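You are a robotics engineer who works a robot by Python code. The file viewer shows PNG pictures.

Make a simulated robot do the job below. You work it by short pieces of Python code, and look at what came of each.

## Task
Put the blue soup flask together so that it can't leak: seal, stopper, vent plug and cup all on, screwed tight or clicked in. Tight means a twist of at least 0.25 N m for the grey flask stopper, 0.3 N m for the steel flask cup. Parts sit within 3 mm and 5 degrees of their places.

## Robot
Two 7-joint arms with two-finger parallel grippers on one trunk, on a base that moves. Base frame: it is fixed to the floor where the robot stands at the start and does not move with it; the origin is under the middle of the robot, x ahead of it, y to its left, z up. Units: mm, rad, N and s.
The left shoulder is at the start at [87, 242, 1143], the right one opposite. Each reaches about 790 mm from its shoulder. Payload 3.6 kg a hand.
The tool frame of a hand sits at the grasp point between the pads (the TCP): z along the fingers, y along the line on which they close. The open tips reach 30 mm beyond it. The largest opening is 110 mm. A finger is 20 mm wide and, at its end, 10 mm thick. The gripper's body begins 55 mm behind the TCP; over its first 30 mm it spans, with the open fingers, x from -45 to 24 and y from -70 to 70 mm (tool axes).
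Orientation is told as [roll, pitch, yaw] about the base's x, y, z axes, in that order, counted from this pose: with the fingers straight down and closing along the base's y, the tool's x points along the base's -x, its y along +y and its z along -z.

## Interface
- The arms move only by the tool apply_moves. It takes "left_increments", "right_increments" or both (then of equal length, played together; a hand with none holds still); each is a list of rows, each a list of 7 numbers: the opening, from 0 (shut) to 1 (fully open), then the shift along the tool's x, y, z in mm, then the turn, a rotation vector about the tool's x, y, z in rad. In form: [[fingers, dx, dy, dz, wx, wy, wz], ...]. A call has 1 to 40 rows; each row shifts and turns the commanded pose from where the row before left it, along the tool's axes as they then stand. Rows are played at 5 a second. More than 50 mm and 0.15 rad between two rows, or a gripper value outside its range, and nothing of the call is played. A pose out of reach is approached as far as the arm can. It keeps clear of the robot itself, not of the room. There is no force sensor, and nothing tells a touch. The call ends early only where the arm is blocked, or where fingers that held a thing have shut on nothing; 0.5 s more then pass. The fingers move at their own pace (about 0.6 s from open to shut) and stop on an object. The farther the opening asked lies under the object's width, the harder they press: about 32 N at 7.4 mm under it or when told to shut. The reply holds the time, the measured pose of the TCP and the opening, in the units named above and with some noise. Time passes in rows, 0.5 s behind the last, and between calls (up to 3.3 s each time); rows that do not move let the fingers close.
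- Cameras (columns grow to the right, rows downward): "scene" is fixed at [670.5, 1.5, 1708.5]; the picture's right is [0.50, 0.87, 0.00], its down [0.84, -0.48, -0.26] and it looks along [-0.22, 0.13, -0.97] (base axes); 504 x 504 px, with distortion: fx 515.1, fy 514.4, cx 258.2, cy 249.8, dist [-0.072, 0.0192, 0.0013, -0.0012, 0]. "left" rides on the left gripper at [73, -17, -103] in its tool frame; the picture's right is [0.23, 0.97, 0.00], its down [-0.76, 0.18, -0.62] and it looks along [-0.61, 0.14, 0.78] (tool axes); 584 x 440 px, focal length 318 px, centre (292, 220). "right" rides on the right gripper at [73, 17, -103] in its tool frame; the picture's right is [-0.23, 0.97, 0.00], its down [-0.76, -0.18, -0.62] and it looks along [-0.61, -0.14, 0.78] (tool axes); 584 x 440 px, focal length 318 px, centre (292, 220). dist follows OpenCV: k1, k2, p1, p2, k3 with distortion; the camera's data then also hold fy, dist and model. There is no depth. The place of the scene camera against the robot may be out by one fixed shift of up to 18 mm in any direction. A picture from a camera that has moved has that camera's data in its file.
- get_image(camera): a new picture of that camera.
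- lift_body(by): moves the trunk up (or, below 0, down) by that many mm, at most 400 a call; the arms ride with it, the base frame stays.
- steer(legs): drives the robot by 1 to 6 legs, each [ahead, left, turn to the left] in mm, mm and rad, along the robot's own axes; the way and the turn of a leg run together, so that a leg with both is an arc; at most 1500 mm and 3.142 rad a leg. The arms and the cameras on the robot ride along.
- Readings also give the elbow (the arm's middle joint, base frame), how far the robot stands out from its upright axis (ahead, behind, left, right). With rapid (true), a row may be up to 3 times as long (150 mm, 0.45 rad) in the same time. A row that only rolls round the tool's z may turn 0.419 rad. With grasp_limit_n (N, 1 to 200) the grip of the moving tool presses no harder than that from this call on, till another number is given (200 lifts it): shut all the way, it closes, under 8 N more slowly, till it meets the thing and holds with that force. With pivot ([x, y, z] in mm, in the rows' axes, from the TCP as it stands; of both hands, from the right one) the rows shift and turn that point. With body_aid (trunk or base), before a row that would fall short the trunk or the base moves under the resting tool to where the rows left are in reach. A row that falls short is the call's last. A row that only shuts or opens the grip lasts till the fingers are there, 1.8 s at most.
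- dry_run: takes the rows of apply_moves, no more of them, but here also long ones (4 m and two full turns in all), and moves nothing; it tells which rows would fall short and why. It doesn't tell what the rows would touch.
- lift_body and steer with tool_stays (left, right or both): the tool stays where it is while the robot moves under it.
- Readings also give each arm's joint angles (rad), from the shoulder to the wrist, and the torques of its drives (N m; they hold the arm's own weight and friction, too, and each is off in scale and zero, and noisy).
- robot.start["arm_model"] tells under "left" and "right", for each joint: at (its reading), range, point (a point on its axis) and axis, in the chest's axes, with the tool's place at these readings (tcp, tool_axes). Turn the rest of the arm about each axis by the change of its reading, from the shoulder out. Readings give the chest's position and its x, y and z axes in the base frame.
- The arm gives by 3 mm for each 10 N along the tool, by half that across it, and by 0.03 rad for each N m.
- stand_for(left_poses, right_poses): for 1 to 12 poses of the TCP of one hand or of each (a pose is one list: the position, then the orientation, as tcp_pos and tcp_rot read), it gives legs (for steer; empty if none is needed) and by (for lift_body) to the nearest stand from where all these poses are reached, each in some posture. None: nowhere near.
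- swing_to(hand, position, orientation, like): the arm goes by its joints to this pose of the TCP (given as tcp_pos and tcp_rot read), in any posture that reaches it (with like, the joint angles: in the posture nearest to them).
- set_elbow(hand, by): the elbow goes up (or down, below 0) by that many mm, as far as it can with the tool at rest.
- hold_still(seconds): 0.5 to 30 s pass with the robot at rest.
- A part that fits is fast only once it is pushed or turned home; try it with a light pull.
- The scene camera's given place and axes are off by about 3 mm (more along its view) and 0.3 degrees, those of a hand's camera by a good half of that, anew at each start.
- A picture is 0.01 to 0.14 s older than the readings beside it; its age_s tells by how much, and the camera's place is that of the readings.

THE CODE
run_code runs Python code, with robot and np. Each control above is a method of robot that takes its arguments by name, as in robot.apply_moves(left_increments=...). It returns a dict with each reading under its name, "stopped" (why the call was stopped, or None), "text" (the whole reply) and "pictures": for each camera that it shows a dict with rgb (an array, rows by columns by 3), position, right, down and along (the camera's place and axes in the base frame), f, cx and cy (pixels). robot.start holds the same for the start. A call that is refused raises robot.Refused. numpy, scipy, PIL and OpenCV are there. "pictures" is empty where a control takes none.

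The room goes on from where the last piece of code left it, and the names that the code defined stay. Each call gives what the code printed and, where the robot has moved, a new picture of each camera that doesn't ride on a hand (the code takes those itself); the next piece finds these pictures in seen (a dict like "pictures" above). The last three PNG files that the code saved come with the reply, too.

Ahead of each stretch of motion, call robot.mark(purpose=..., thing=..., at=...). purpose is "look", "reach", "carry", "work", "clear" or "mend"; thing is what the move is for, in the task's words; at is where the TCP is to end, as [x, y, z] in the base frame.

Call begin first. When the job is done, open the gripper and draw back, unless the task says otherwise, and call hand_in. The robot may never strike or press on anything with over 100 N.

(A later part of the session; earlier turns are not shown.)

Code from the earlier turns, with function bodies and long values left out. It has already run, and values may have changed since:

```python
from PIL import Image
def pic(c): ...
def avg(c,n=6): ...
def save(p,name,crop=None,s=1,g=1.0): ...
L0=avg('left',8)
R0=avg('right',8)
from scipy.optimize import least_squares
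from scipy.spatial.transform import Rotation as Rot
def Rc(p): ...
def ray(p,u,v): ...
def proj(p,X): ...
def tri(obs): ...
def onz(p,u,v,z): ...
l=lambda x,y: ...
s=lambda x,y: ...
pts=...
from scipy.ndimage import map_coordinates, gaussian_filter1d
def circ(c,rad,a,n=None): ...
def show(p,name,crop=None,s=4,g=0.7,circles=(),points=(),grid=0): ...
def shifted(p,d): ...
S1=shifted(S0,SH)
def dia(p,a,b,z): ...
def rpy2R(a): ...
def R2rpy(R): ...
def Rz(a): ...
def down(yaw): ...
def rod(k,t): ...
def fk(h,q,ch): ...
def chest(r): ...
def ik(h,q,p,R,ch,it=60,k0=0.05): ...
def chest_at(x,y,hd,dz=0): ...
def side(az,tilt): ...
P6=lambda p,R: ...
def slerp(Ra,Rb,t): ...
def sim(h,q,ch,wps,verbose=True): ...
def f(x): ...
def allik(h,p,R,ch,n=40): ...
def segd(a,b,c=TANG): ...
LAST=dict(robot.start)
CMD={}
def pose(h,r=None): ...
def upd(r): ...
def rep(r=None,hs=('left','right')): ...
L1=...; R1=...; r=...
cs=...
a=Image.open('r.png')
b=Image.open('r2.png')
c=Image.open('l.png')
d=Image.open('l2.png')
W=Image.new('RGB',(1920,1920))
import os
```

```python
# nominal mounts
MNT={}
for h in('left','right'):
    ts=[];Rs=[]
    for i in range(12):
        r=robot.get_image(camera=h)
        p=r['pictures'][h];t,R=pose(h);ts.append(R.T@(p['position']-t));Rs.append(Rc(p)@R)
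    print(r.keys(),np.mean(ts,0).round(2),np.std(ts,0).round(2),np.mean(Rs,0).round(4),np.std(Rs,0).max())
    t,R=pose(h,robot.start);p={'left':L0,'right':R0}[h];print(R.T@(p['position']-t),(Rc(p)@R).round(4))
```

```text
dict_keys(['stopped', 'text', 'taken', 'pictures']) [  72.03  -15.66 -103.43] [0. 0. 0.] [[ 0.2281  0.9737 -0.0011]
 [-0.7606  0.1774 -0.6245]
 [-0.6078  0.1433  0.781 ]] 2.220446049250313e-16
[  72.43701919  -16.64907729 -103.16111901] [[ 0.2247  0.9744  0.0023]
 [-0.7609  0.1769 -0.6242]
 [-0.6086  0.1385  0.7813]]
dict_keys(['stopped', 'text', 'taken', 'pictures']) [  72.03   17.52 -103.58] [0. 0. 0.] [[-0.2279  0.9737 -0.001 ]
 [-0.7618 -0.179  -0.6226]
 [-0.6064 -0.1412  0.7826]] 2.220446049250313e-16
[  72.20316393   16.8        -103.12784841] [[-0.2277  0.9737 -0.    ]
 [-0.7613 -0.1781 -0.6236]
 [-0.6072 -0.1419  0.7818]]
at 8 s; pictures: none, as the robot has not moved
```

```python
def orth(M): return Rot.from_matrix(M).as_matrix()
MNT={'left':(np.array([72.6,-17,-103.]),orth(np.array([[.2277,.9737,0],[-.7613,.178,-.6236],[-.6072,.142,.7818]]))),
     'right':(np.array([72.6,17,-103.]),orth(np.array([[-.2277,.9737,0],[-.7613,-.178,-.6236],[-.6072,-.142,.7818]])))}
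def mkcam(pos,M,base): 
    q=dict(base);q['position']=pos;q['right'],q['down'],q['along']=M;return q
def corr(p,c):
    M=Rc(p);return mkcam(p['position']+M.T@c[:3],Rot.from_rotvec(c[3:]/1000).as_matrix()@M,p)
TOOLCAM={h:mkcam(*MNT[h],dict(f=317.9,cx=292.,cy=220.)) for h in MNT}
FING={'right':[((10,-55,30),(172.3,176.8)),((-10,-55,30),(189.3,207.8)),((10,55,30),(413.2,125.3)),((-10,55,30),(413.2,165))],
      'left':[((10,-55,30),(166.5,124.3)),((-10,-55,30),(167,164)),((10,55,30),(406.4,174.8)),((-10,55,30),(389.7,206.3))]}
for h in FING: print(h,[ (proj(TOOLCAM[h],np.array(X,float))[0]-uv).round(1) for X,uv in FING[h]])
V={'S0':('scene',S1),'L0':('left',L0),'R0':('right',R0),'L1':('left',L1),'R1':('right',R1)}
PAR={'c_left':np.zeros(6),'c_right':np.zeros(6),'c_scene':np.zeros(6),'tip':np.array([30.]),
 'ring':[509,-34],'flask':[702,214.5],'cup':[729.6,47.7],'stop':[570.5,239],'plug':[569,92],
 'tz':[763],'ring_z':[769],'ring_ro':[41.5],'ring_ri':[33.5],'fl_z':[880],'fl_ro':[41.8],'lip_z':[883],'lip_ri':[31],'sh_z':[866],'fl_r':[46],
 'cup_z':[822],'cup_ro':[46],'cup_ri':[43.5],'st_z':[801],'hole_r':[5],'stf_z':[785],'stf_r':[40.5],'stb_r':[30],'pl_z':[785.6],'pl_r':[10.5],'stand_z':[775],'stand_r':[20],
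 'P_yel':[564.3,148.5,775.5],'P_red':[783,365,769],'P_guard':[674,343,775],'P_bolt':[575,303,767]}
PAR={k:np.array(v,float) for k,v in PAR.items()}
CIR={'ring_o':('ring','ring_z','ring_ro'),'ring_i':('ring','ring_z','ring_ri'),'ring_b':('ring','tz','ring_ro'),'rim':('flask','fl_z','fl_ro'),'lip':('flask','lip_z','lip_ri'),'sh':('flask','sh_z','fl_r'),'fl_b':('flask','tz','fl_r'),
'cup_o':('cup','cup_z','cup_ro'),'cup_i':('cup','cup_z','cup_ri'),'cup_b':('cup','tz','cup_ro'),'hole':('stop','st_z','hole_r'),'flange':('stop','stf_z','stf_r'),'st_b':('stop','tz','stb_r'),'pl':('plug','pl_z','pl_r'),'stand_b':('plug','tz','stand_r')}
PTS=[('L0','P_yel',pts['yel'][0]),('R0','P_yel',pts['yel'][1]),('S0','P_yel',pts['yel'][2]),('L1','P_yel',(240+649/5,110+228/5)),
('L0','hole',pts['stophole'][0]),('R0','hole',pts['stophole'][1]),('S0','hole',pts['stophole'][2]),('L1','hole',(240+296/5,110+133/5)),
('R0','pl',(304+729/5,30+406/5)),('S0','pl',(220+391/7,240+522/7)),('L1','pl',(240+837/5,110+158/5)),
('S0','P_red',(150+1255/4,160+727/4)),('R1','P_red',(1012/2,272/2)),
('S0','P_guard',(150+1088/4,160+545/4)),('R1','P_guard',(1016/2,116.5/2)),('L0','P_guard',(100+925/5,160+480/5)),
('S0','cup_o',(220+579/7,240+1178/7)),('R1','cup_o',(570/2,313/2))]
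EDG=[]
def getc(P,n): a,b,c=CIR[n];return np.r_[P[a],P[b]],P[c][0]
def vcam(v,P=None):
    P=P or PAR;c,p=V[v];return corr(p,P['c_'+c]+P.get('v_'+v,0))
def cdist(cam,c,rad,uv,n=None):
    # signed pixel distance to projected circle (Sampson), undistorted points
    a=np.linspace(0,2*np.pi,121);Q=proj(cam,circ(c,rad,a,n));M=(Q[1:]+Q[:-1])/2;T=Q[1:]-Q[:-1]
    i=np.argmin(((uv[:,None]-M[None])**2).sum(2),1);t=T[i]/np.linalg.norm(T[i],axis=1)[:,None];d=uv-M[i]
    return d[:,0]*t[:,1]-d[:,1]*t[:,0]
def BA(verbose=True):
    global PAR
    for v in V:
        if V[v][0]!='scene': PAR.setdefault('v_'+v,np.zeros(6))
    keys=list(PAR);sz=np.cumsum([0]+[len(PAR[k]) for k in keys]);x0=np.concatenate([PAR[k] for k in keys])
    un=lambda x:{k:x[sz[i]:sz[i+1]] for i,k in enumerate(keys)}
    def f(x):
        P=un(x);C={v:vcam(v,P) for v in V};o=[(x-x0)/100]
        for h in FING:
            cam=corr(TOOLCAM[h],P['c_'+h]);X=np.array([a for a,b in FING[h]],float);X[:,2]=P['tip'][0]
            o.append((proj(cam,X)-np.array([b for a,b in FING[h]])).ravel()/0.4);o.append(P['c_'+h]/[1.7,1.7,2.5,3,3,3])
        o.append(P['c_scene']/[10,10,10,5,5,5]);o.append((P['tip']-30)/0.5)
        for k in keys:
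            if k.startswith('v_'): o.append(P[k]/[.35,.35,.35,1.3,1.3,1.3])
        for v,n,uv in PTS: o.append((proj(C[v],getc(P,n)[0] if n in CIR else P[n])[0]-uv)/(0.4 if n!='cup_o' else 3))
        for v,n,uv in EDG: o.append(cdist(C[v],*getc(P,n),uv)/0.35*min(1,np.sqrt(8/len(uv))))
        return np.concatenate(o)
    o=least_squares(f,x0,loss='soft_l1',f_scale=2,max_nfev=25);PAR={k:v.copy() for k,v in un(o.x).items()}
    if verbose:
        print('cost',o.cost.round(1),{k:v.round(1).tolist() for k,v in PAR.items()})
        print([(v,n,len(uv),round(float(np.sqrt(np.mean(cdist(vcam(v),*getc(PAR,n),uv)**2))),2)) for v,n,uv in EDG])
BA()
def showv(v,name,crop=None,s=2,names=None,**k):
    show(vcam(v),name,crop,s,circles=[getc(PAR,n) for n in (names if names is not None else CIR)],**k)
showv('L1','l.png',(210,0,550,210),4.5);showv('R1','r.png',(240,0,500,200),5.5);showv('R0','r0.png',(304,30,584,260),5)
```

```text
right [array([ 3. , -3.7]), array([ 3.5, -1.8]), array([-1.9, -3.2]), array([-1.9, -2.3])]
left [array([ 6.2, -2.2]), array([ 5.7, -1.3]), array([ 2.3, -1.7]), array([ 1.5, -0.3])]
cost 23.7 {'c_left': [1.9, -1.1, 1.7, 2.1, 1.6, -3.3], 'c_right': [0.4, -1.7, 2.8, 0.6, -0.5, 1.7], 'c_scene': [0.5, 0.5, -2.6, 0.3, -0.1, -0.4], 'tip': [29.6], 'ring': [509.0, -34.0], 'flask': [702.0, 214.5], 'cup': [732.0, 48.5], 'stop': [571.8, 240.1], 'plug': [570.0, 92.4], 'tz': [763.0], 'ring_z': [769.0], 'ring_ro': [41.5], 'ring_ri': [33.5], 'fl_z': [880.0], 'fl_ro': [41.8], 'lip_z': [883.0], 'lip_ri': [31.0], 'sh_z': [866.0], 'fl_r': [46.0], 'cup_z': [815.1], 'cup_ro': [46.0], 'cup_ri': [43.5], 'st_z': [797.8], 'hole_r': [5.0], 'stf_z': [785.0], 'stf_r': [40.5], 'stb_r': [30.0], 'pl_z': [782.1], 'pl_r': [10.5], 'stand_z': [775.0], 'stand_r': [20.0], 'P_yel': [564.9, 149.1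, 772.8], 'P_red': [784.4, 364.3, 773.3], 'P_guard': [676.1, 345.5, 772.0], 'P_bolt': [575.0, 303.0, 767.0], 'v_L0': [-0.0, 0.0, -0.1, 0.1, 0.2, -0.1], 'v_R0': [0.1, 0.1, -0.0, 0.4, -0.4, -0.4], 'v_L1': [-0.1, 0.0, 0.0, 0.1, 0.3, -0.0], 'v_R1': [-0.1, -0.1, 0.0, -0.4, 0.5, 0.5]}
[]
at 8 s; pictures: l.png, r.png, r0.png
```

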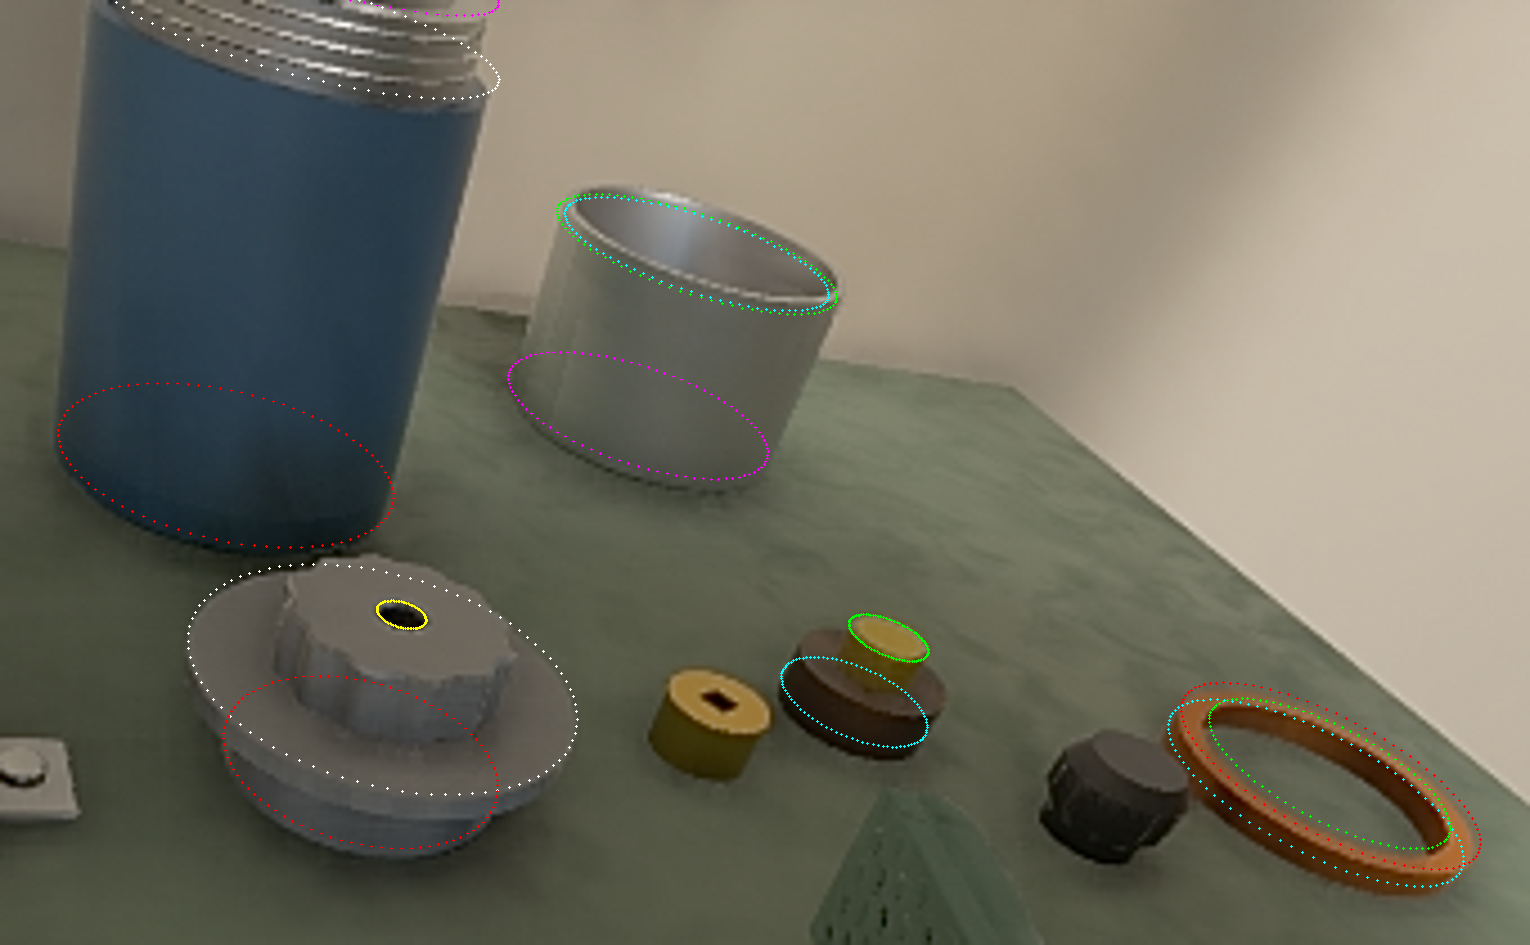

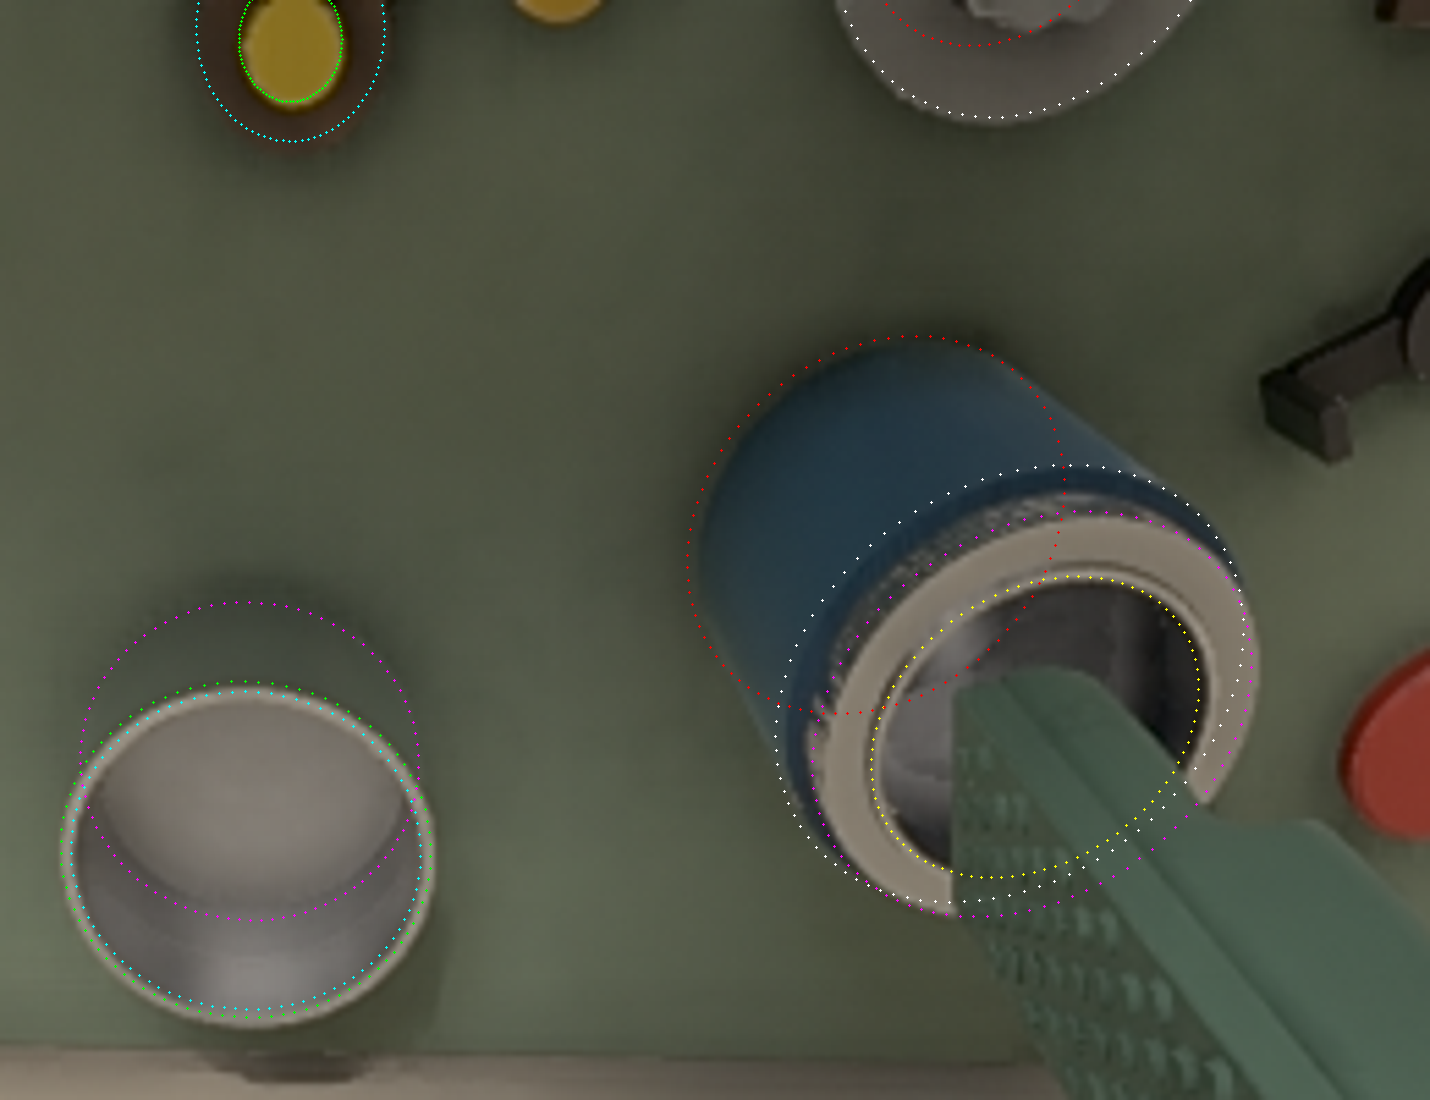

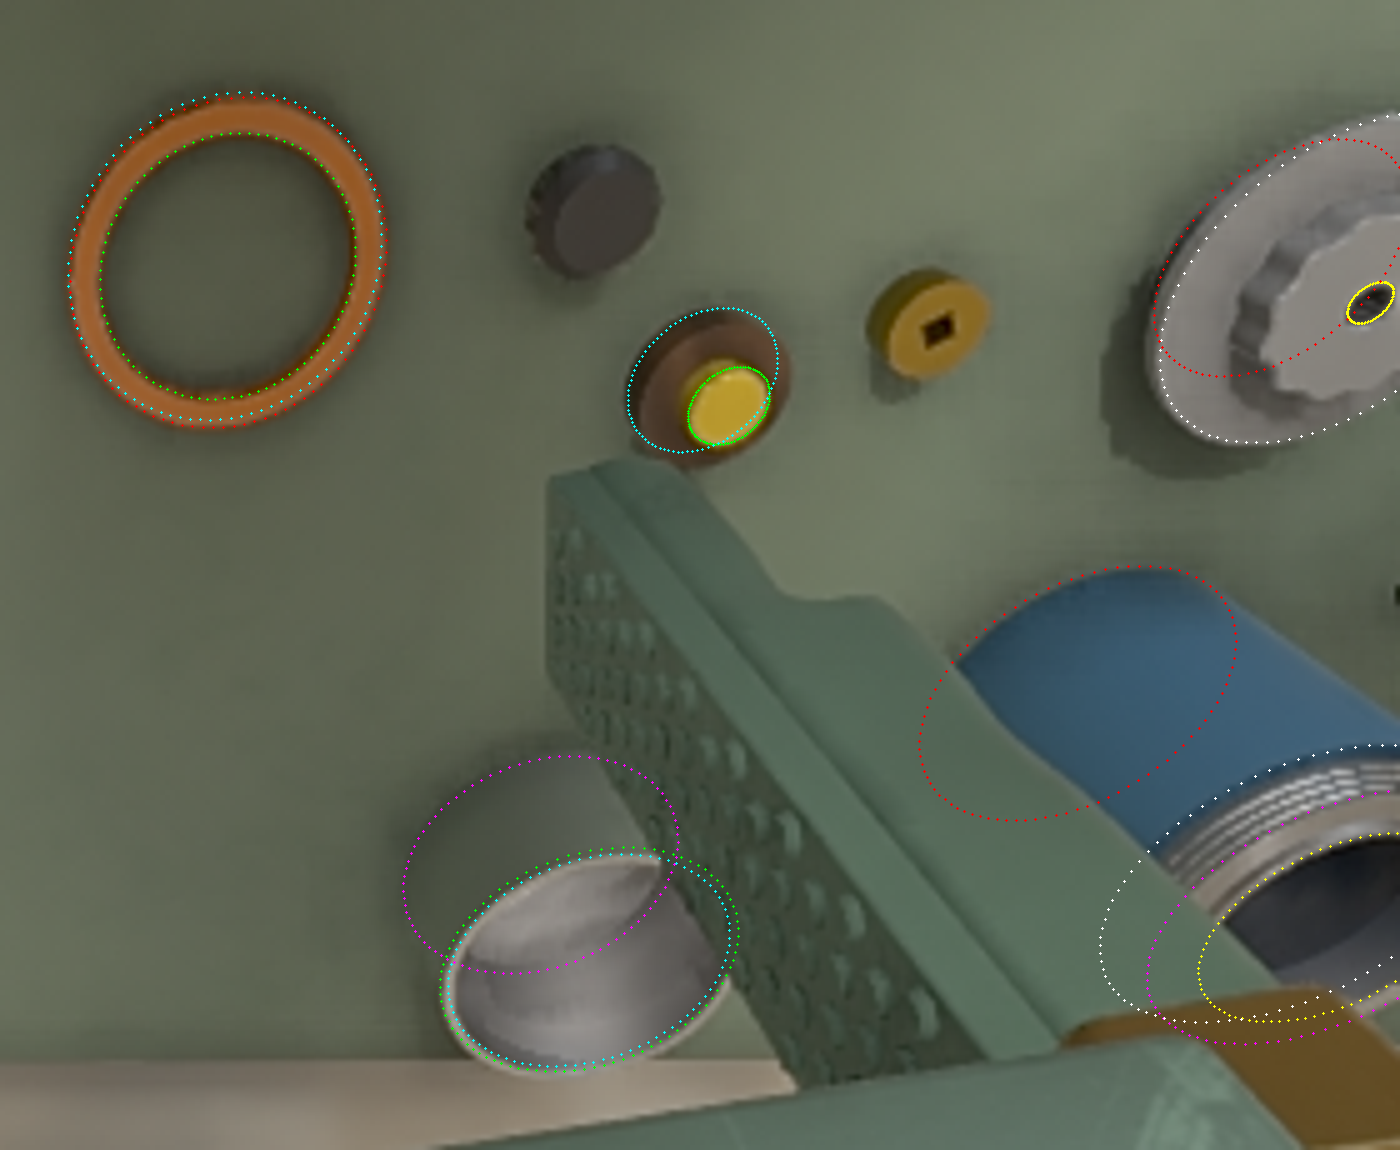

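```python
def edges(cam,c,rad,w,a0=0,a1=360,hw=2.0,n=None,thr=0.35,step=5):
    # w: channel weights; looks for the place where w.rgb is high inside, low outside
    img=np.asarray(cam['rgb'],float)@np.array(w,float)
    a=np.radians(np.arange(a0,a1,step));Q=proj(cam,circ(c,rad,a,n));T=proj(cam,circ(c,rad,a+.01,n))-Q;O=proj(cam,circ(c,rad+1,a,n))-Q
    N=np.c_[T[:,1],-T[:,0]];N/=np.linalg.norm(N,axis=1)[:,None];N*=np.sign((N*O).sum(1))[:,None]
    ts=np.arange(-hw-2,hw+2.01,0.1);out=[];gs=[]
    for q,nn in zip(Q,N):
        X=q+ts[:,None]*nn
        if X.min()<0.5 or X[:,0].max()>img.shape[1]-.5 or X[:,1].max()>img.shape[0]-.5: continue
        g=-gaussian_filter1d(map_coordinates(img,[X[:,1]-.5,X[:,0]-.5],order=1),5,order=1)[20:-20];i=g.argmax()
        if 0<i<len(g)-1: out.append(X[20+i]);gs.append(g[i])
    out=np.array(out);gs=np.array(gs)
    return out[gs>thr*np.percentile(gs,70)] if len(gs) else out
PAR['tz'][:]=760;PAR['ring_z'][:]=766;PAR['cup_z'][:]=818.5;PAR['flask'][:]=[703.5,216];PAR['fl_z'][:]=878;PAR['lip_z'][:]=882;PAR['sh_z'][:]=863;PAR['fl_r'][:]=45;PAR['stf_z'][:]=782
G=(1,1,1);nG=(-1,-1,-1);OR=(1,0,0);nOR=(-1,0,0);BL=(-.3,-.7,1)
SPEC=[(v,'ring_o',OR,0,360) for v in('S0','L0','R0','L1')]+[(v,'ring_i',nOR,0,360) for v in('S0','L0','R0','L1')]+[('R1','ring_o',OR,-60,60),('L1','ring_b',(1,-1,0),40,170),
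('S0','rim',(1,0,0),0,360),('R1','rim',(1,0,0),40,340),('R1','lip',nG,60,330),('S0','lip',nG,0,360),('R0','lip',nG,170,280),
('L1','fl_b',BL,85,235),('R1','fl_b',BL,150,280),('L0','fl_b',BL,110,240),('R0','fl_b',BL,150,240),('S0','fl_b',BL,200,320),('L1','sh',(1,0,-.5),100,230),
('S0','cup_o',OR,0,360),('R1','cup_o',OR,0,360),('R0','cup_o',OR,190,320),('L1','cup_o',OR,70,210),('S0','cup_i',nOR,0,360),('R1','cup_i',nOR,30,330),
('S0','flange',(0,-.5,1),0,360),('L1','flange',(0.3,-1,1),-130,-50),('L1','flange',(0.3,-1,1),20,80),('L0','flange',(0,-.5,1),-90,90),('R1','flange',(0,-.5,1),-50,60),('L1','st_b',(0,-1,1),90,210),('L1','hole',nG,0,360),
('S0','pl',(1,1,-1),0,360),('R1','pl',(1,1,-1),-120,120),('R0','pl',(1,1,-1),0,360)]
def redo(spec,hw=2.0):
    global EDG
    keys={(s_[0],s_[1]) for s_ in spec};EDG=[e for e in EDG if (e[0],e[1]) not in keys]
    for v,n,w,a0,a1 in spec:
        uv=edges(vcam(v),*getc(PAR,n),w,a0,a1,hw)
        if len(uv)>2: EDG.append((v,n,uv))
PTS=[p for p in PTS if p[1]!='cup_o']
redo(SPEC,2.5);BA(False);redo(SPEC,1.3);BA()
showv('L1','l.png',(210,0,550,210),4.5)
```

```text
cost 96.3 {'c_left': [2.0, -0.6, 1.5, -0.3, 1.4, -0.8], 'c_right': [0.7, -1.2, 2.7, -1.8, 1.7, 1.8], 'c_scene': [4.2, -1.3, -2.6, 1.9, 3.8, -2.5], 'tip': [29.4], 'ring': [509.2, -34.3], 'flask': [703.2, 215.8], 'cup': [730.9, 48.0], 'stop': [572.2, 239.9], 'plug': [570.1, 91.9], 'tz': [760.1], 'ring_z': [767.4], 'ring_ro': [41.1], 'ring_ri': [34.0], 'fl_z': [878.1], 'fl_ro': [41.8], 'lip_z': [881.4], 'lip_ri': [31.2], 'sh_z': [863.4], 'fl_r': [45.4], 'cup_z': [819.2], 'cup_ro': [46.2], 'cup_ri': [43.1], 'st_z': [797.1], 'hole_r': [4.8], 'stf_z': [783.3], 'stf_r': [40.7], 'stb_r': [30.1], 'pl_z': [782.2], 'pl_r': [10.1], 'stand_z': [775.0], 'stand_r': [20.0], 'P_yel': [564.8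, 148.8, 772.7], 'P_red': [784.6, 364.2, 770.8], 'P_guard': [676.0, 345.5, 769.8], 'P_bolt': [575.0, 303.0, 767.0], 'v_L0': [-0.1, -0.0, -0.1, -1.1, 0.6, 0.8], 'v_R0': [0.3, 0.2, 0.1, 0.5, -0.4, -0.2], 'v_L1': [-0.2, 0.1, -0.1, 0.8, 0.2, 0.4], 'v_R1': [-0.5, -0.1, -0.0, -0.9, 1.4, 0.3]}
[('S0', 'ring_o', 72, 0.16), ('L0', 'ring_o', 63, 0.14), ('R0', 'ring_o', 72, 0.15), ('L1', 'ring_o', 72, 0.19), ('S0', 'ring_i', 72, 0.15), ('L0', 'ring_i', 72, 0.15), ('R0', 'ring_i', 70, 0.14), ('L1', 'ring_i', 72, 0.18), ('R1', 'ring_o', 17, 0.09), ('L1', 'ring_b', 24, 0.36), ('S0', 'rim', 72, 0.29), ('R1', 'rim', 54, 0.36), ('R1', 'lip', 49, 0.16), ('S0', 'lip', 67, 0.2), ('R0', 'lip', 16, 0.14), ('L1', 'fl_b', 29, 0.26), ('R1', 'fl_b', 26, 0.29), ('L0', 'fl_b', 26, 0.2), ('R0', 'fl_b', 18, 0.22), ('S0', 'fl_b', 24, 0.18), ('L1', 'sh', 24, 0.57), ('S0', 'cup_o', 72, 0.09), ('R1', 'cup_o', 72, 0.11), ('R0', 'cup_o', 26, 0.1), ('L1', 'cup_o', 28, 0.26), ('S0', 'cup_i', 54, 0.15), ('R1', 'cup_i', 60, 0.15), ('S0', 'flange', 72, 0.21), ('L1', 'flange', 13, 0.37), ('L1', 'flange', 12, 0.1), ('L0', 'flange', 36, 0.14), ('R1', 'flange', 20, 0.24), ('L1', 'st_b', 24, 0.21), ('L1', 'hole', 72, 0.44), ('S0', 'pl', 72, 0.22), ('R1', 'pl', 48, 0.16), ('R0', 'pl', 72, 0.18)]
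at 8 s; pictures: l.png
```

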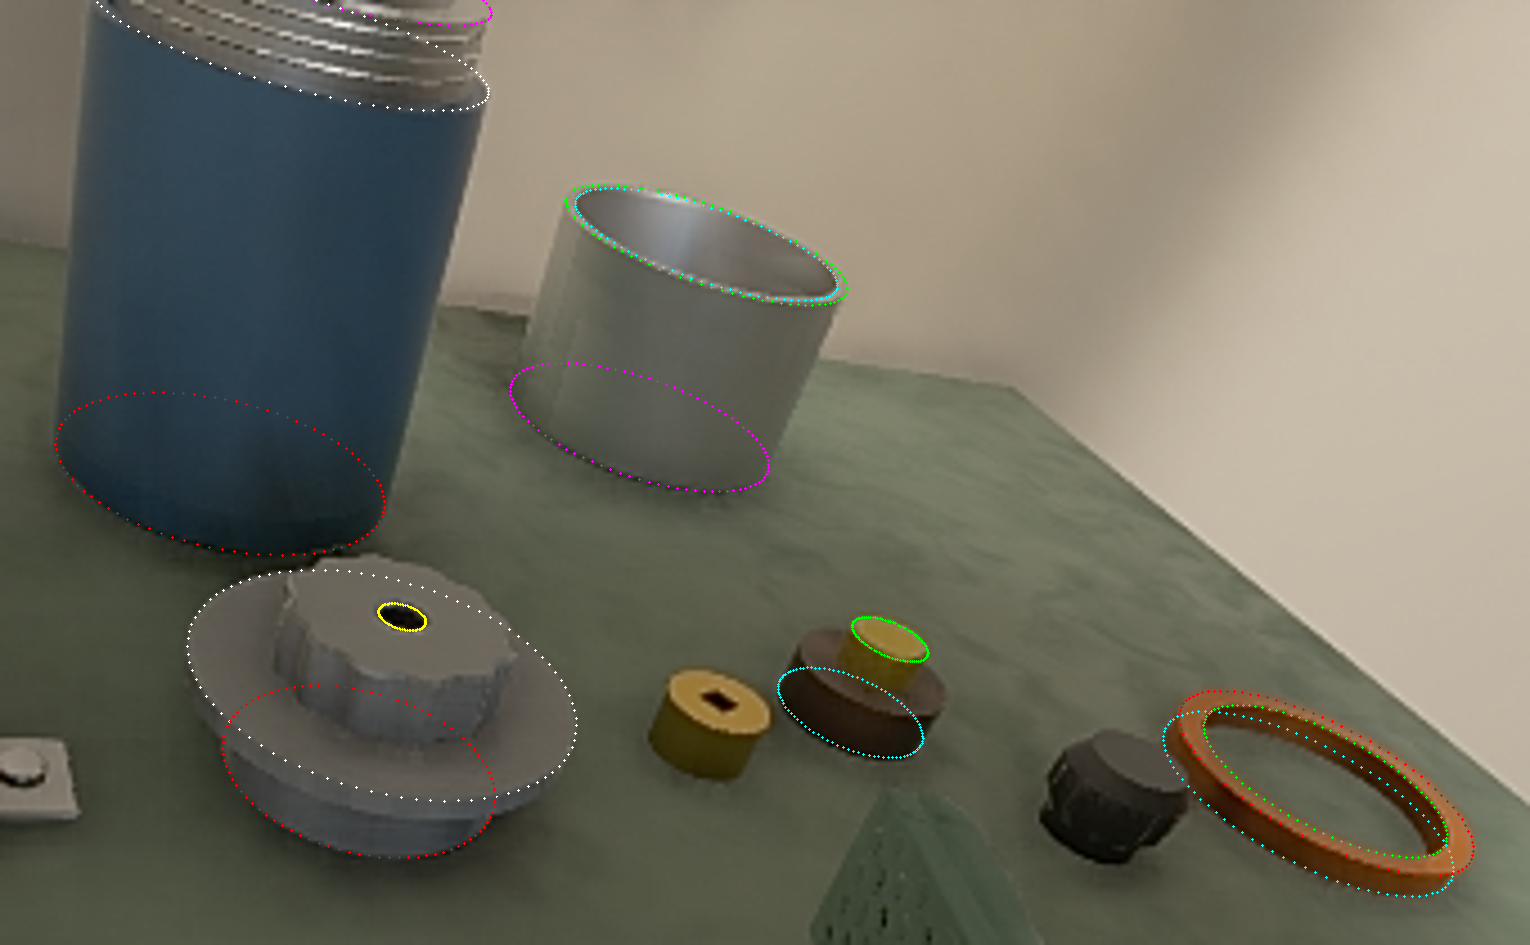

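```python
for h in('left','right'): CMD[h]=[*pose(h),1.0]
def path(h,wps,v=38,w=0.135,blend=25,ease=True,nrows=None,start=None):
    """wps: list of (p,R,g); returns list of absolute (p,R,g) rows along a rounded path"""
    cur=start or CMD[h];D=[cur]
    for p,R,g in wps:
        p0,R0,g0=D[-1];p=p0 if p is None else np.array(p,float);R=R0 if R is None else R;g=g0 if g is None else g
        L=max(np.linalg.norm(p-p0)/v,np.linalg.norm(Rot.from_matrix(R0.T@R).as_rotvec())/w,0.05);n=int(np.ceil(L*40))
        D+=[(p0+(p-p0)*t,slerp(R0,R,t),g0+(g-g0)*t) for t in np.arange(1,n+1)/n]
    P=np.array([d[0] for d in D]);k=int(blend/v*40)
    if len(wps)>1 and k>0:
        P2=P.copy()
        for i in range(len(P)):
            m=min(k,i,len(P)-1-i);P2[i]=P[i-m:i+m+1].mean(0)
        P=P2
    L=(len(D)-1)/40
    n=nrows or (int(np.ceil(L+1.1)) if ease else int(np.ceil(L-1e-6)))
    sp=np.ones(n)
    if ease and n>1: sp[0]=.55;sp[-1]=.4
    idx=np.round(np.cumsum(sp)/sp.sum()*(len(D)-1)).astype(int)
    return [(P[i],D[i][1],D[i][2]) for i in idx]
def incs(h,rows):
    p0,R0,_=CMD[h];out=[]
    for p,R,g in rows:
        d=R0.T@(p-p0);rv=Rot.from_matrix(R0.T@R).as_rotvec();d[abs(d)<1e-6]=0;rv[abs(rv)<1e-8]=0
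        out.append([float(g),*map(float,d),*map(float,rv)]);p0,R0=p,R
    return out
def args(left,right):
    n=max(len(left or []),len(right or []));a={}
    for h,rows in(('left',left),('right',right)):
        if rows: a[h+'_increments']=incs(h,rows+[rows[-1]]*(n-len(rows)))
    return a
def dry(left=None,right=None): t=robot.dry_run(**args(left,right))['text'];print('dry',len(left or []),len(right or []),t);return t
def err(h):
    p,R=pose(h);return (p-CMD[h][0]).round(1),Rot.from_matrix(R@CMD[h][1].T).as_rotvec().round(3)
LOG=[]
def go(left=None,right=None,quiet=False,**k):
    r=upd(robot.apply_moves(**args(left,right),**k));hs=[]
    for h,rows in(('left',left),('right',right)):
        if rows: CMD[h]=list(rows[-1]);hs.append(h)
    LOG.append({k:v for k,v in r.items() if k!='pictures'})
    if not quiet:
        rep(r,hs)
        for h in hs: print('    err',*err(h))
    if r['stopped']: print(r['text']);raise RuntimeError('stopped: '+str(r['stopped']))
    return r
def mark(pu,th,at): robot.mark(purpose=pu,thing=th,at=[float(x) for x in at])
rows=path('right',[((515,-28,885),down(0),0.9),((509.2,-34.3,822),down(0),0.88)])
dry(right=rows)
mark('reach','seal',(509,-34,792))
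r=go(right=rows);print(r['text'],r['pictures'].keys())
V['R2']=('right',avg('right'));V['L2']=('left',avg('left'))
showv('R2','r.png');showv('L2','l.png',names=['ring_o'])
```

```text
dry 0 10 every row is in reach
t 10.1 stopped None
  right [508.1, -33.6, 821.1] [0.003, 0.002, 0.0] w 96.9 elb [465.0, -297.2, 1120.7] 
    q [1.721, 0.929, -2.066, 2.335, -2.379, 1.438, -2.04] tau [9.64, -0.73, 5.65, 1.0, 0.05, 0.14, 0.23]
    err [-1.1  0.7 -0.9] [ 0.003  0.002 -0.   ]
t: 10.1
left_tcp_pos: [441.0, 335.0, 855.5]
left_tcp_rot: [0.004, 1.473, 2.642]
left_width: 110.0
left_joint angles: [-0.499, 0.939, -0.628, 2.402, -1.541, -0.6, -1.065]
left_joint torques: [-1.26, 4.05, 0.29, 5.47, -0.42, -0.38, 0.09]
left_elbow: [127.9, 653.3, 975.6]
right_tcp_pos: [508.1, -33.6, 821.1]
right_tcp_rot: [0.003, 0.002, 0.0]
right_width: 96.9
right_joint angles: [1.721, 0.929, -2.066, 2.335, -2.379, 1.438, -2.04]
right_joint torques: [9.64, -0.73, 5.65, 1.0, 0.05, 0.14, 0.23]
right_elbow: [465.0, -297.2, 1120.7]
right joints allow a turn about the tool's z of: [5.585, -1.222]
trunk travel left (down, up): [-260.0, 503.0]
robot x, y, heading: [160.3, 170.8, 0.024]
stands out: [401.0, 287.0, 557.0, 548.0]
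chest position: [227.8, 170.9, 1145.9]
chest axes: [[0.9822, 0.0265, -0.1862], [-0.027, 0.9996, -0.0001], [0.1861, 0.0051, 0.9825]] dict_keys([])
at 10 s; pictures: scene, r.png, l.png
```

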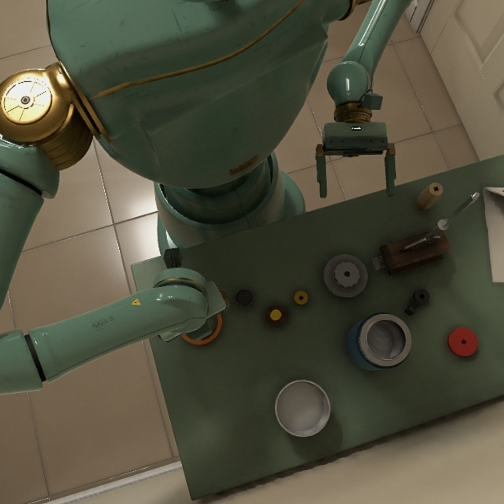

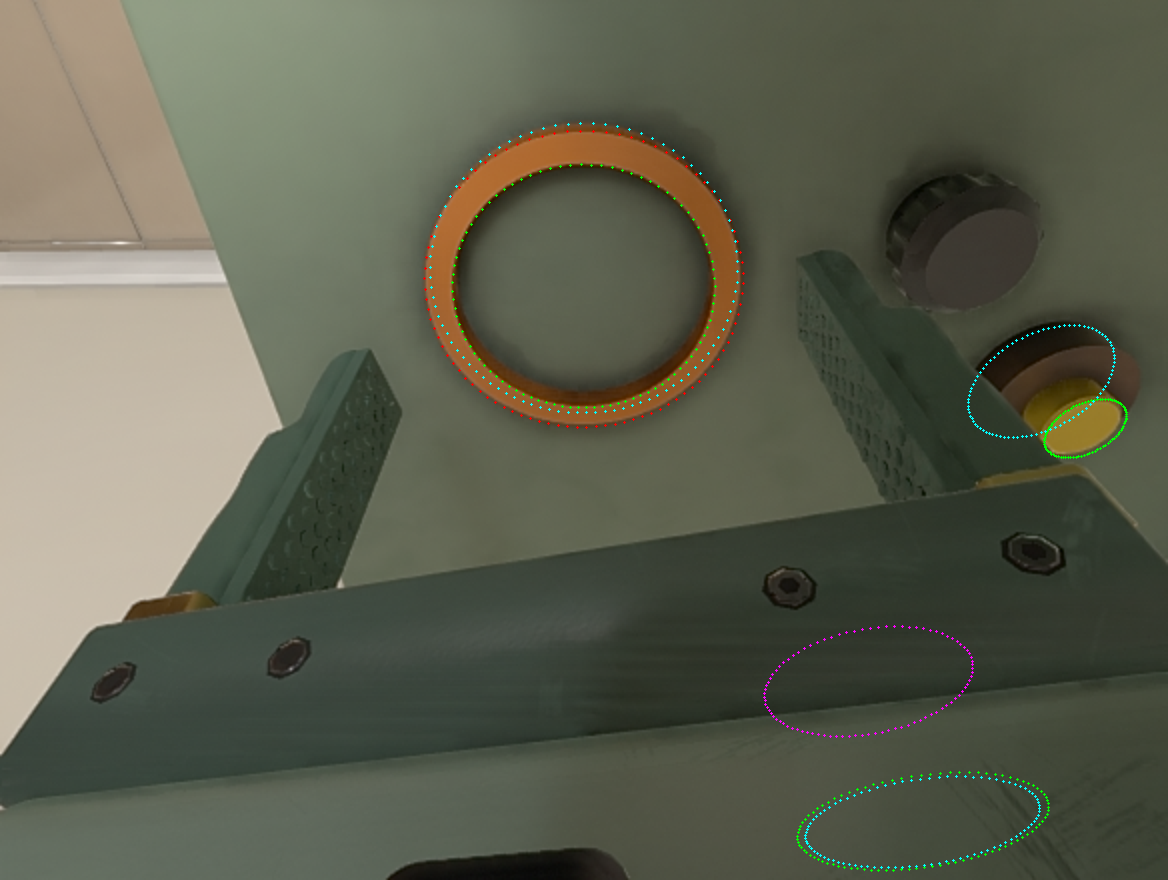

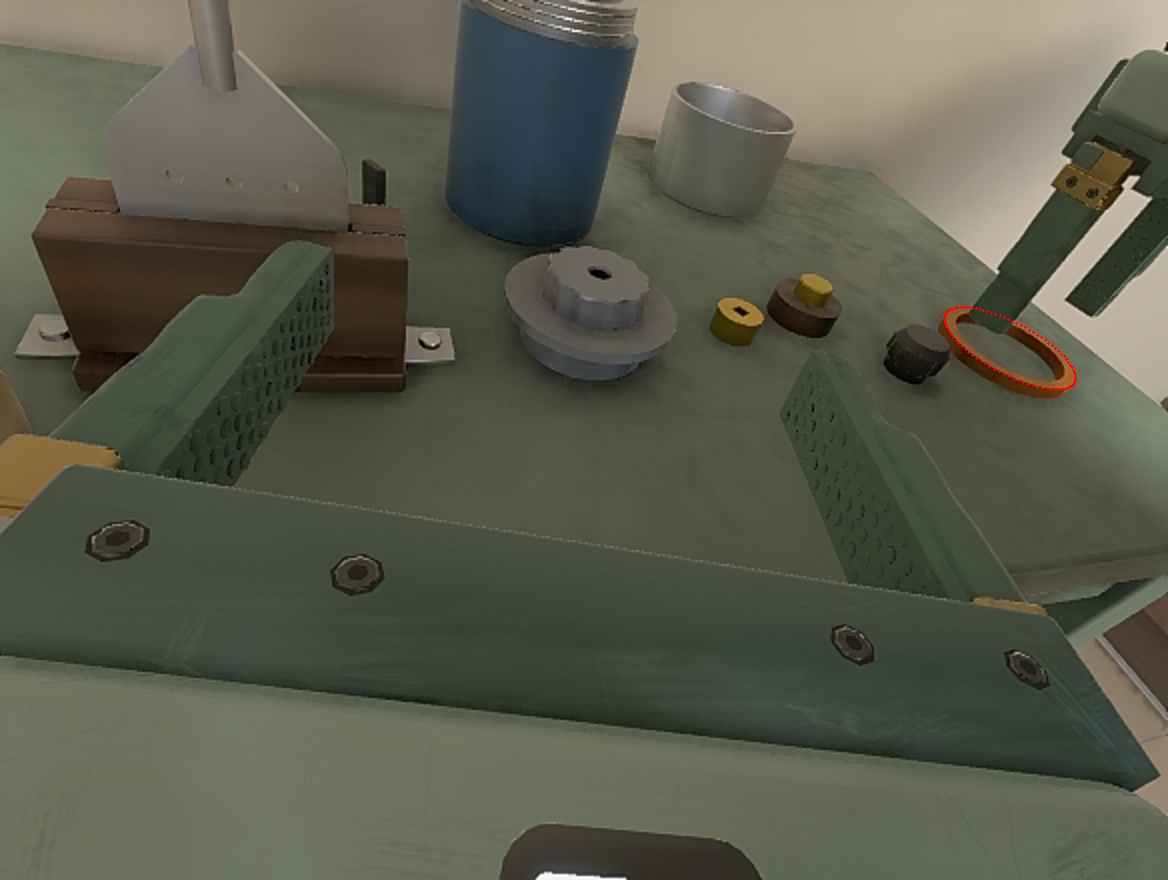

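```python
del V['L2']
redo([('R2','ring_o',OR,0,360),('R2','ring_i',nOR,0,360),('R2','pl',(1,1,-1),-60,150)]);BA(False)
print({k:PAR[k].round(1) for k in('c_right','ring','ring_z','ring_ro','ring_ri','tz','flask','fl_z','plug','pl_z','pl_r','v_R2')})
def tcpc(h,p=None):
    p=p or pic(h);R=orth(Rc(p).T@MNT[h][1]);return p['position']-R@MNT[h][0],R
def errc(h):
    p,R=tcpc(h);return (p-CMD[h][0]).round(1),Rot.from_matrix(R@CMD[h][1].T).as_rotvec().round(4)
print(errc('right'))
e=(errc('right')[0]+err('right')[0])/2
CMD['right'][0]=CMD['right'][0]+e
x,y=PAR['ring']
rows=path('right',[((x,y,791.8),down(0),0.85)],v=22)
rows+=[(rows[-1][0],rows[-1][1],0.6)]
r=go(right=rows,grasp_limit_n=15)
RG=avg('right');print(errc('right'))
if 77<r['right_width']<86:
    mark('carry','seal',(703,216,910))
    rows=path('right',[((x+5,y+5,860),None,None),((630,125,935),None,None),((*PAR['flask'],932),None,None)])
    dry(right=rows);go(right=rows);print(errc('right'))
    V['R3']=('right',avg('right'));showv('R3','r.png',(150,50,450,300),4.5,names=['rim','lip','sh','fl_b'])
    save(pic('left'),'l.png',(200,0,400,100),5)
```

```text
{'c_right': array([ 0.8, -1. ,  2.3, -1.4,  2.4,  1.5]), 'ring': array([509.4, -34.7]), 'ring_z': array([766.8]), 'ring_ro': array([41.]), 'ring_ri': array([34.1]), 'tz': array([759.4]), 'flask': array([703.7, 215.9]), 'fl_z': array([877.8]), 'plug': array([570.3,  91.9]), 'pl_z': array([781.6]), 'pl_r': array([10.]), 'v_R2': array([-0. ,  0.2, -0.2,  0.5,  0.4, -1. ])}
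(array([-1.2, -0.2, -2.1]), array([0.0021, 0.0024, 0.0007]))
t 12.2 stopped None
  right [510.5, -33.8, 794.4] [0.003, 0.004, 0.0] w 81.2 elb [471.4, -293.3, 1107.4] 
    q [1.653, 0.902, -2.084, 2.274, -2.423, 1.386, -2.025] tau [8.39, -0.6, 5.32, 1.11, 0.07, -0.04, 0.21]
    err [1.1 0.9 2.6] [ 0.003  0.004 -0.   ]
(array([-0.1,  0. ,  0.7]), array([ 0.0035,  0.0063, -0.0021]))
dry 0 12 every row is in reach
t 15.0 stopped None
  right [703.3, 215.6, 931.0] [0.003, 0.007, -0.001] w 81.1 elb [564.4, -33.5, 1165.4] 
    q [1.854, 0.0, -1.808, 1.157, -1.885, 1.67, -2.491] tau [15.64, -0.32, 6.76, -3.08, -0.08, 0.05, 0.23]
    err [-0.4 -0.3 -1. ] [ 0.003  0.007 -0.001]
(array([-0.1, -1.2, -2.3]), array([0.0032, 0.0056, 0.0005]))
at 15 s; pictures: scene, r.png, l.png
```

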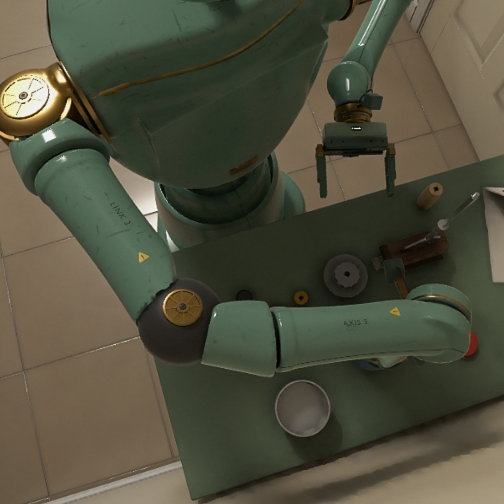

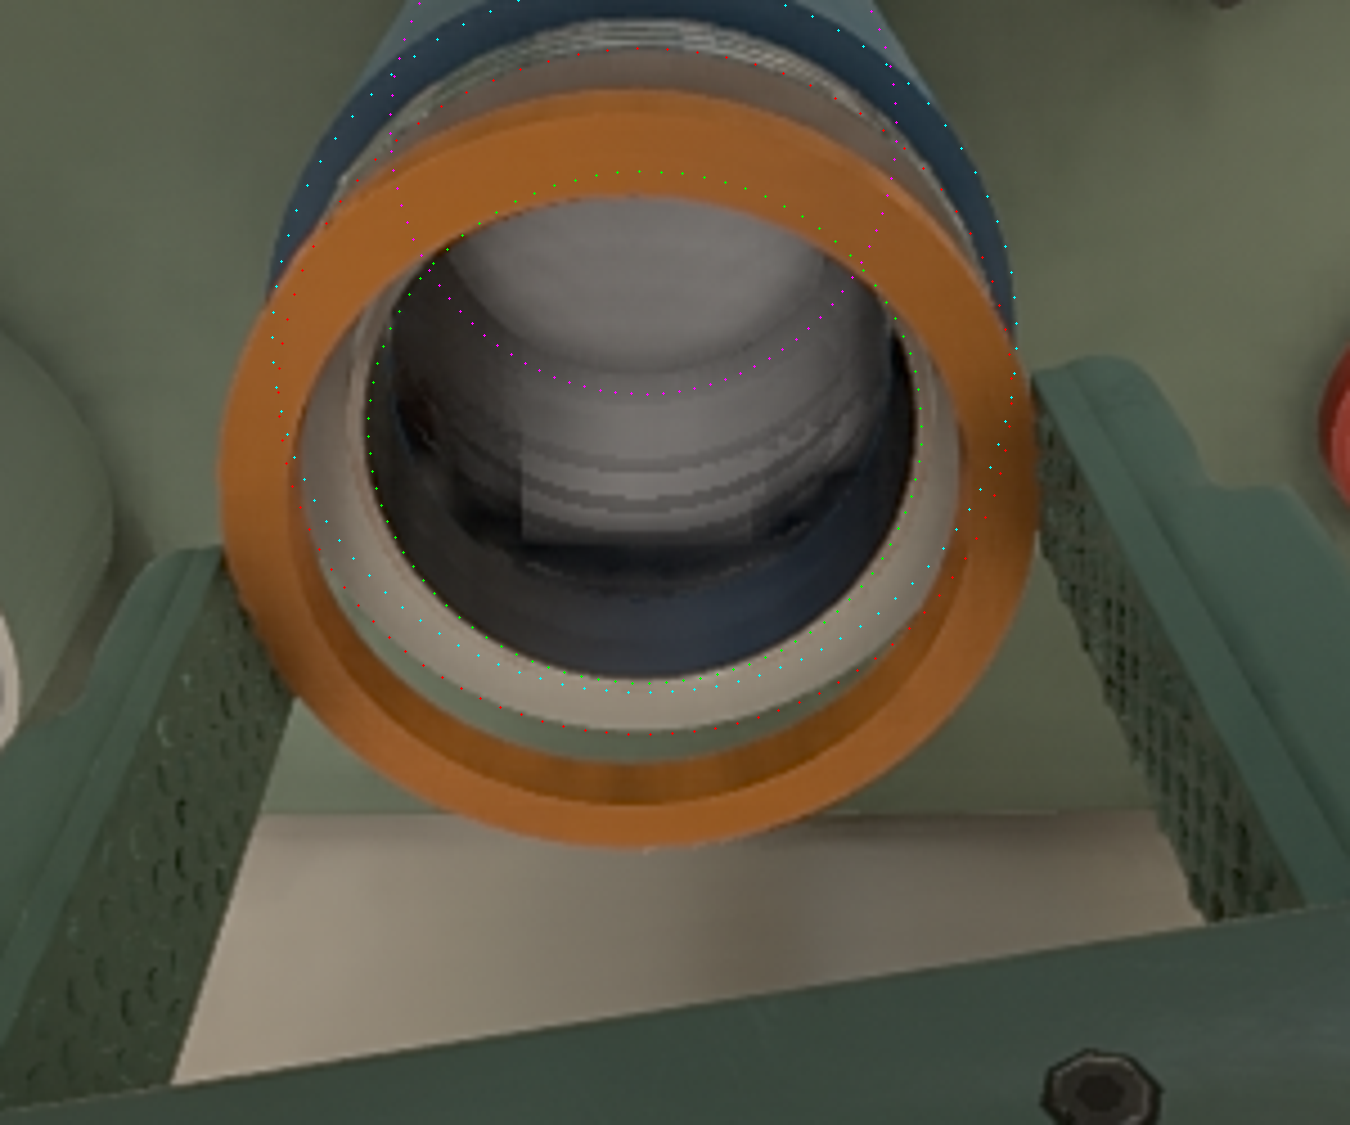

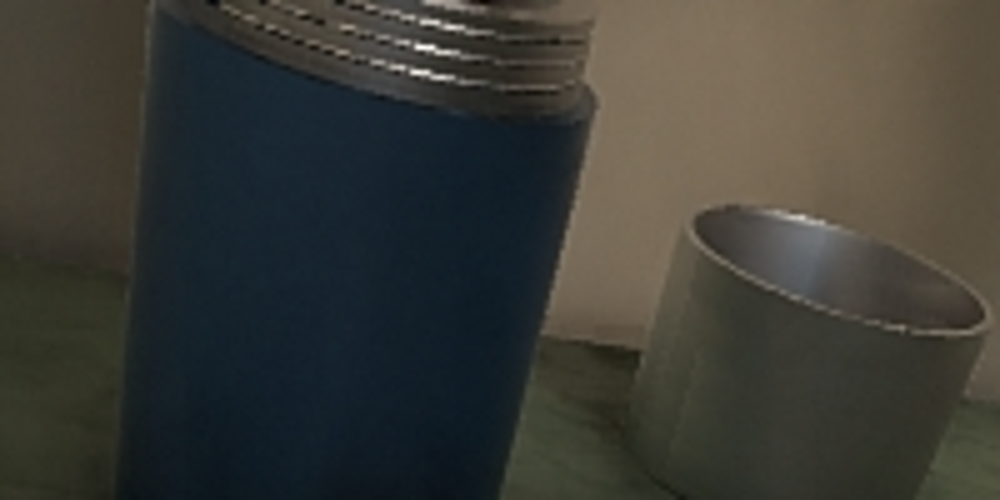

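```python
def fitc(cam,items,c0,free='xyz',tilt=False,hws=(4,2,1.2),n0=(0,0,1)):
    """items: (dz,rad,w,a0,a1); fits the common centre (and tilt)"""
    c=np.array(c0,float);n=np.array(n0,float);n/=np.linalg.norm(n)
    for hw in hws:
        E=[(dz,rad,edges(cam,c+dz*n,rad,w,a0,a1,hw,n=n,step=3)) for dz,rad,w,a0,a1 in items];E=[e for e in E if len(e[2])]
        def un(x): return c+x[:3]*[k in free for k in 'xyz'],(Rot.from_rotvec(x[3:]/50).apply(n) if tilt else n)
        def f(x):
            cc,nn=un(x);return np.concatenate([cdist(cam,cc+dz*nn,rad,uv,nn) for dz,rad,uv in E]+[x*0.01])
        o=least_squares(f,np.zeros(6),loss='soft_l1',f_scale=0.4);c,n=un(o.x)
    return c,n,round(float(np.sqrt(np.mean(o.fun**2))),2),len(o.fun)-6
redo([('R3','lip',nG,-100,100),('R3','rim',(1,-.7,0),-30,30)]);BA(False)
print({k:PAR[k].round(1) for k in('c_right','flask','fl_z','lip_z','lip_ri','fl_ro','v_R3')})
cam=vcam('R3');print(tcpc('right',V['R3'][1])[0],pose('right')[0],CMD['right'][0])
print('lip',fitc(cam,[(0,PAR['lip_ri'][0],nG,-100,100)],getc(PAR,'lip')[0]))
OB=(1,0,-1);nOB=(-1,0,1)
RI=[(0,41.0,OB,-100,100),(0,33.9,nOB,130,230),(-7,41,OB,140,220),(-7,33.9,nOB,-70,70)]
print('ring',fitc(cam,RI,(703.5,215.5,904),tilt=True))
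print('ring',fitc(cam,RI[:2],(703.5,215.5,904),tilt=True))
print('ring',fitc(cam,RI[:2],(703.5,215.5,904)))
cg=corr(RG,PAR['c_right']);print('at grip',fitc(cg,RI[:2],(509.4,-34.7,767)),tcpc('right',RG)[0])
```

```text
{'c_right': array([ 0.8, -1. ,  2.4, -1.5,  2.5,  1.5]), 'flask': array([703.4, 215.8]), 'fl_z': array([877.7]), 'lip_z': array([881.1]), 'lip_ri': array([31.2]), 'fl_ro': array([41.8]), 'v_R3': array([ 0.2,  0.2, -0. ,  0.4, -0.5, -0.1])}
[703.6299479  214.76980982 929.74042635] [703.3 215.6 931. ] [703.698531   215.94675724 932.        ]
lip (array([703.29578973, 215.76720847, 881.27372797]), array([0., 0., 1.]), 0.1, 67)
ring (array([702.1750618 , 214.96679568, 903.24166791]), array([-0.00400484, -0.00160664,  0.99999069]), 0.27, 174)
ring (array([702.07937994, 214.93802441, 903.34891233]), array([-0.00685233, -0.00362702,  0.99996994]), 0.23, 100)
ring (array([701.97760743, 215.02752489, 903.63455279]), array([0., 0., 1.]), 0.25, 99)
at grip (array([507.5026234 , -34.71210931, 766.31411536]), array([0., 0., 1.]), 0.19, 100) [509.31833799 -34.69192835 792.48891942]
at 15 s; pictures: none, as the robot has not moved
```

```python
def wrench(h,r,r0):
    _,_,_,J=fk(h,r[h+'_joint angles'],chest(r));J=J.copy();J[:3]/=1000
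    d=np.array(r[h+'_joint torques'])-np.array(r0[h+'_joint torques']);W=1/np.array([.5,.4,.3,.3,.06,.06,.06])
    return -np.linalg.lstsq(J[:3].T*W[:,None],d*W,rcond=None)[0].round(1)
RFREE=dict(LAST)
CMD['right'][1]=Rot.from_rotvec([0.003,0.005,0]).as_matrix()@CMD['right'][1]
p=CMD['right'][0]+[1.05,0.85,0]
rows=path('right',[(p-[0,0,11],down(0),None)],v=14,ease=False)
rows+=path('right',[(p-[0,0,19.2],None,None)],v=3,ease=False,start=rows[-1])
r=go(right=rows);print(errc('right'),wrench('right',r,RFREE))
def ringstate(z):
    cam=corr(avg('right',4),PAR['c_right'])
    a=fitc(cam,[(0,PAR['lip_ri'][0],nG,-120,120)],getc(PAR,'lip')[0]);b=fitc(cam,RI[:2],(*PAR['flask'],z),tilt=True)
    print('lip',a,'\nring',b,'\nrel',(b[0]-a[0]).round(2));return cam
cam=ringstate(885);save(cam,'r.png',(150,50,450,300),4.5,0.7);save(avg('left',3),'l.png',(200,0,400,100),5,0.7)
```

```text
t 16.2 stopped None
  right [705.4, 217.0, 913.3] [0.001, -0.001, -0.001] w 81.1 elb [563.9, -34.1, 1155.6] 
    q [1.822, -0.007, -1.82, 1.143, -1.899, 1.639, -2.478] tau [15.26, -1.48, 5.96, -3.41, -0.13, -0.02, 0.19]
    err [0.7 0.2 0.5] [ 0.001 -0.001 -0.001]
(array([ 0.8,  0.6, -0.6]), array([-0.0004, -0.0026, -0.0015])) [-0.4 -0.5  2.1]
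lip (array([703.38652174, 217.64353757, 881.0474671 ]), array([0., 0., 1.]), 0.13, 77) 
ring (array([704.08912239, 217.25753767, 885.54233192]), array([-0.00929898,  0.00278316,  0.99995289]), 0.22, 101) 
rel [ 0.7  -0.39  4.49]
at 16 s; pictures: scene, r.png, l.png
```

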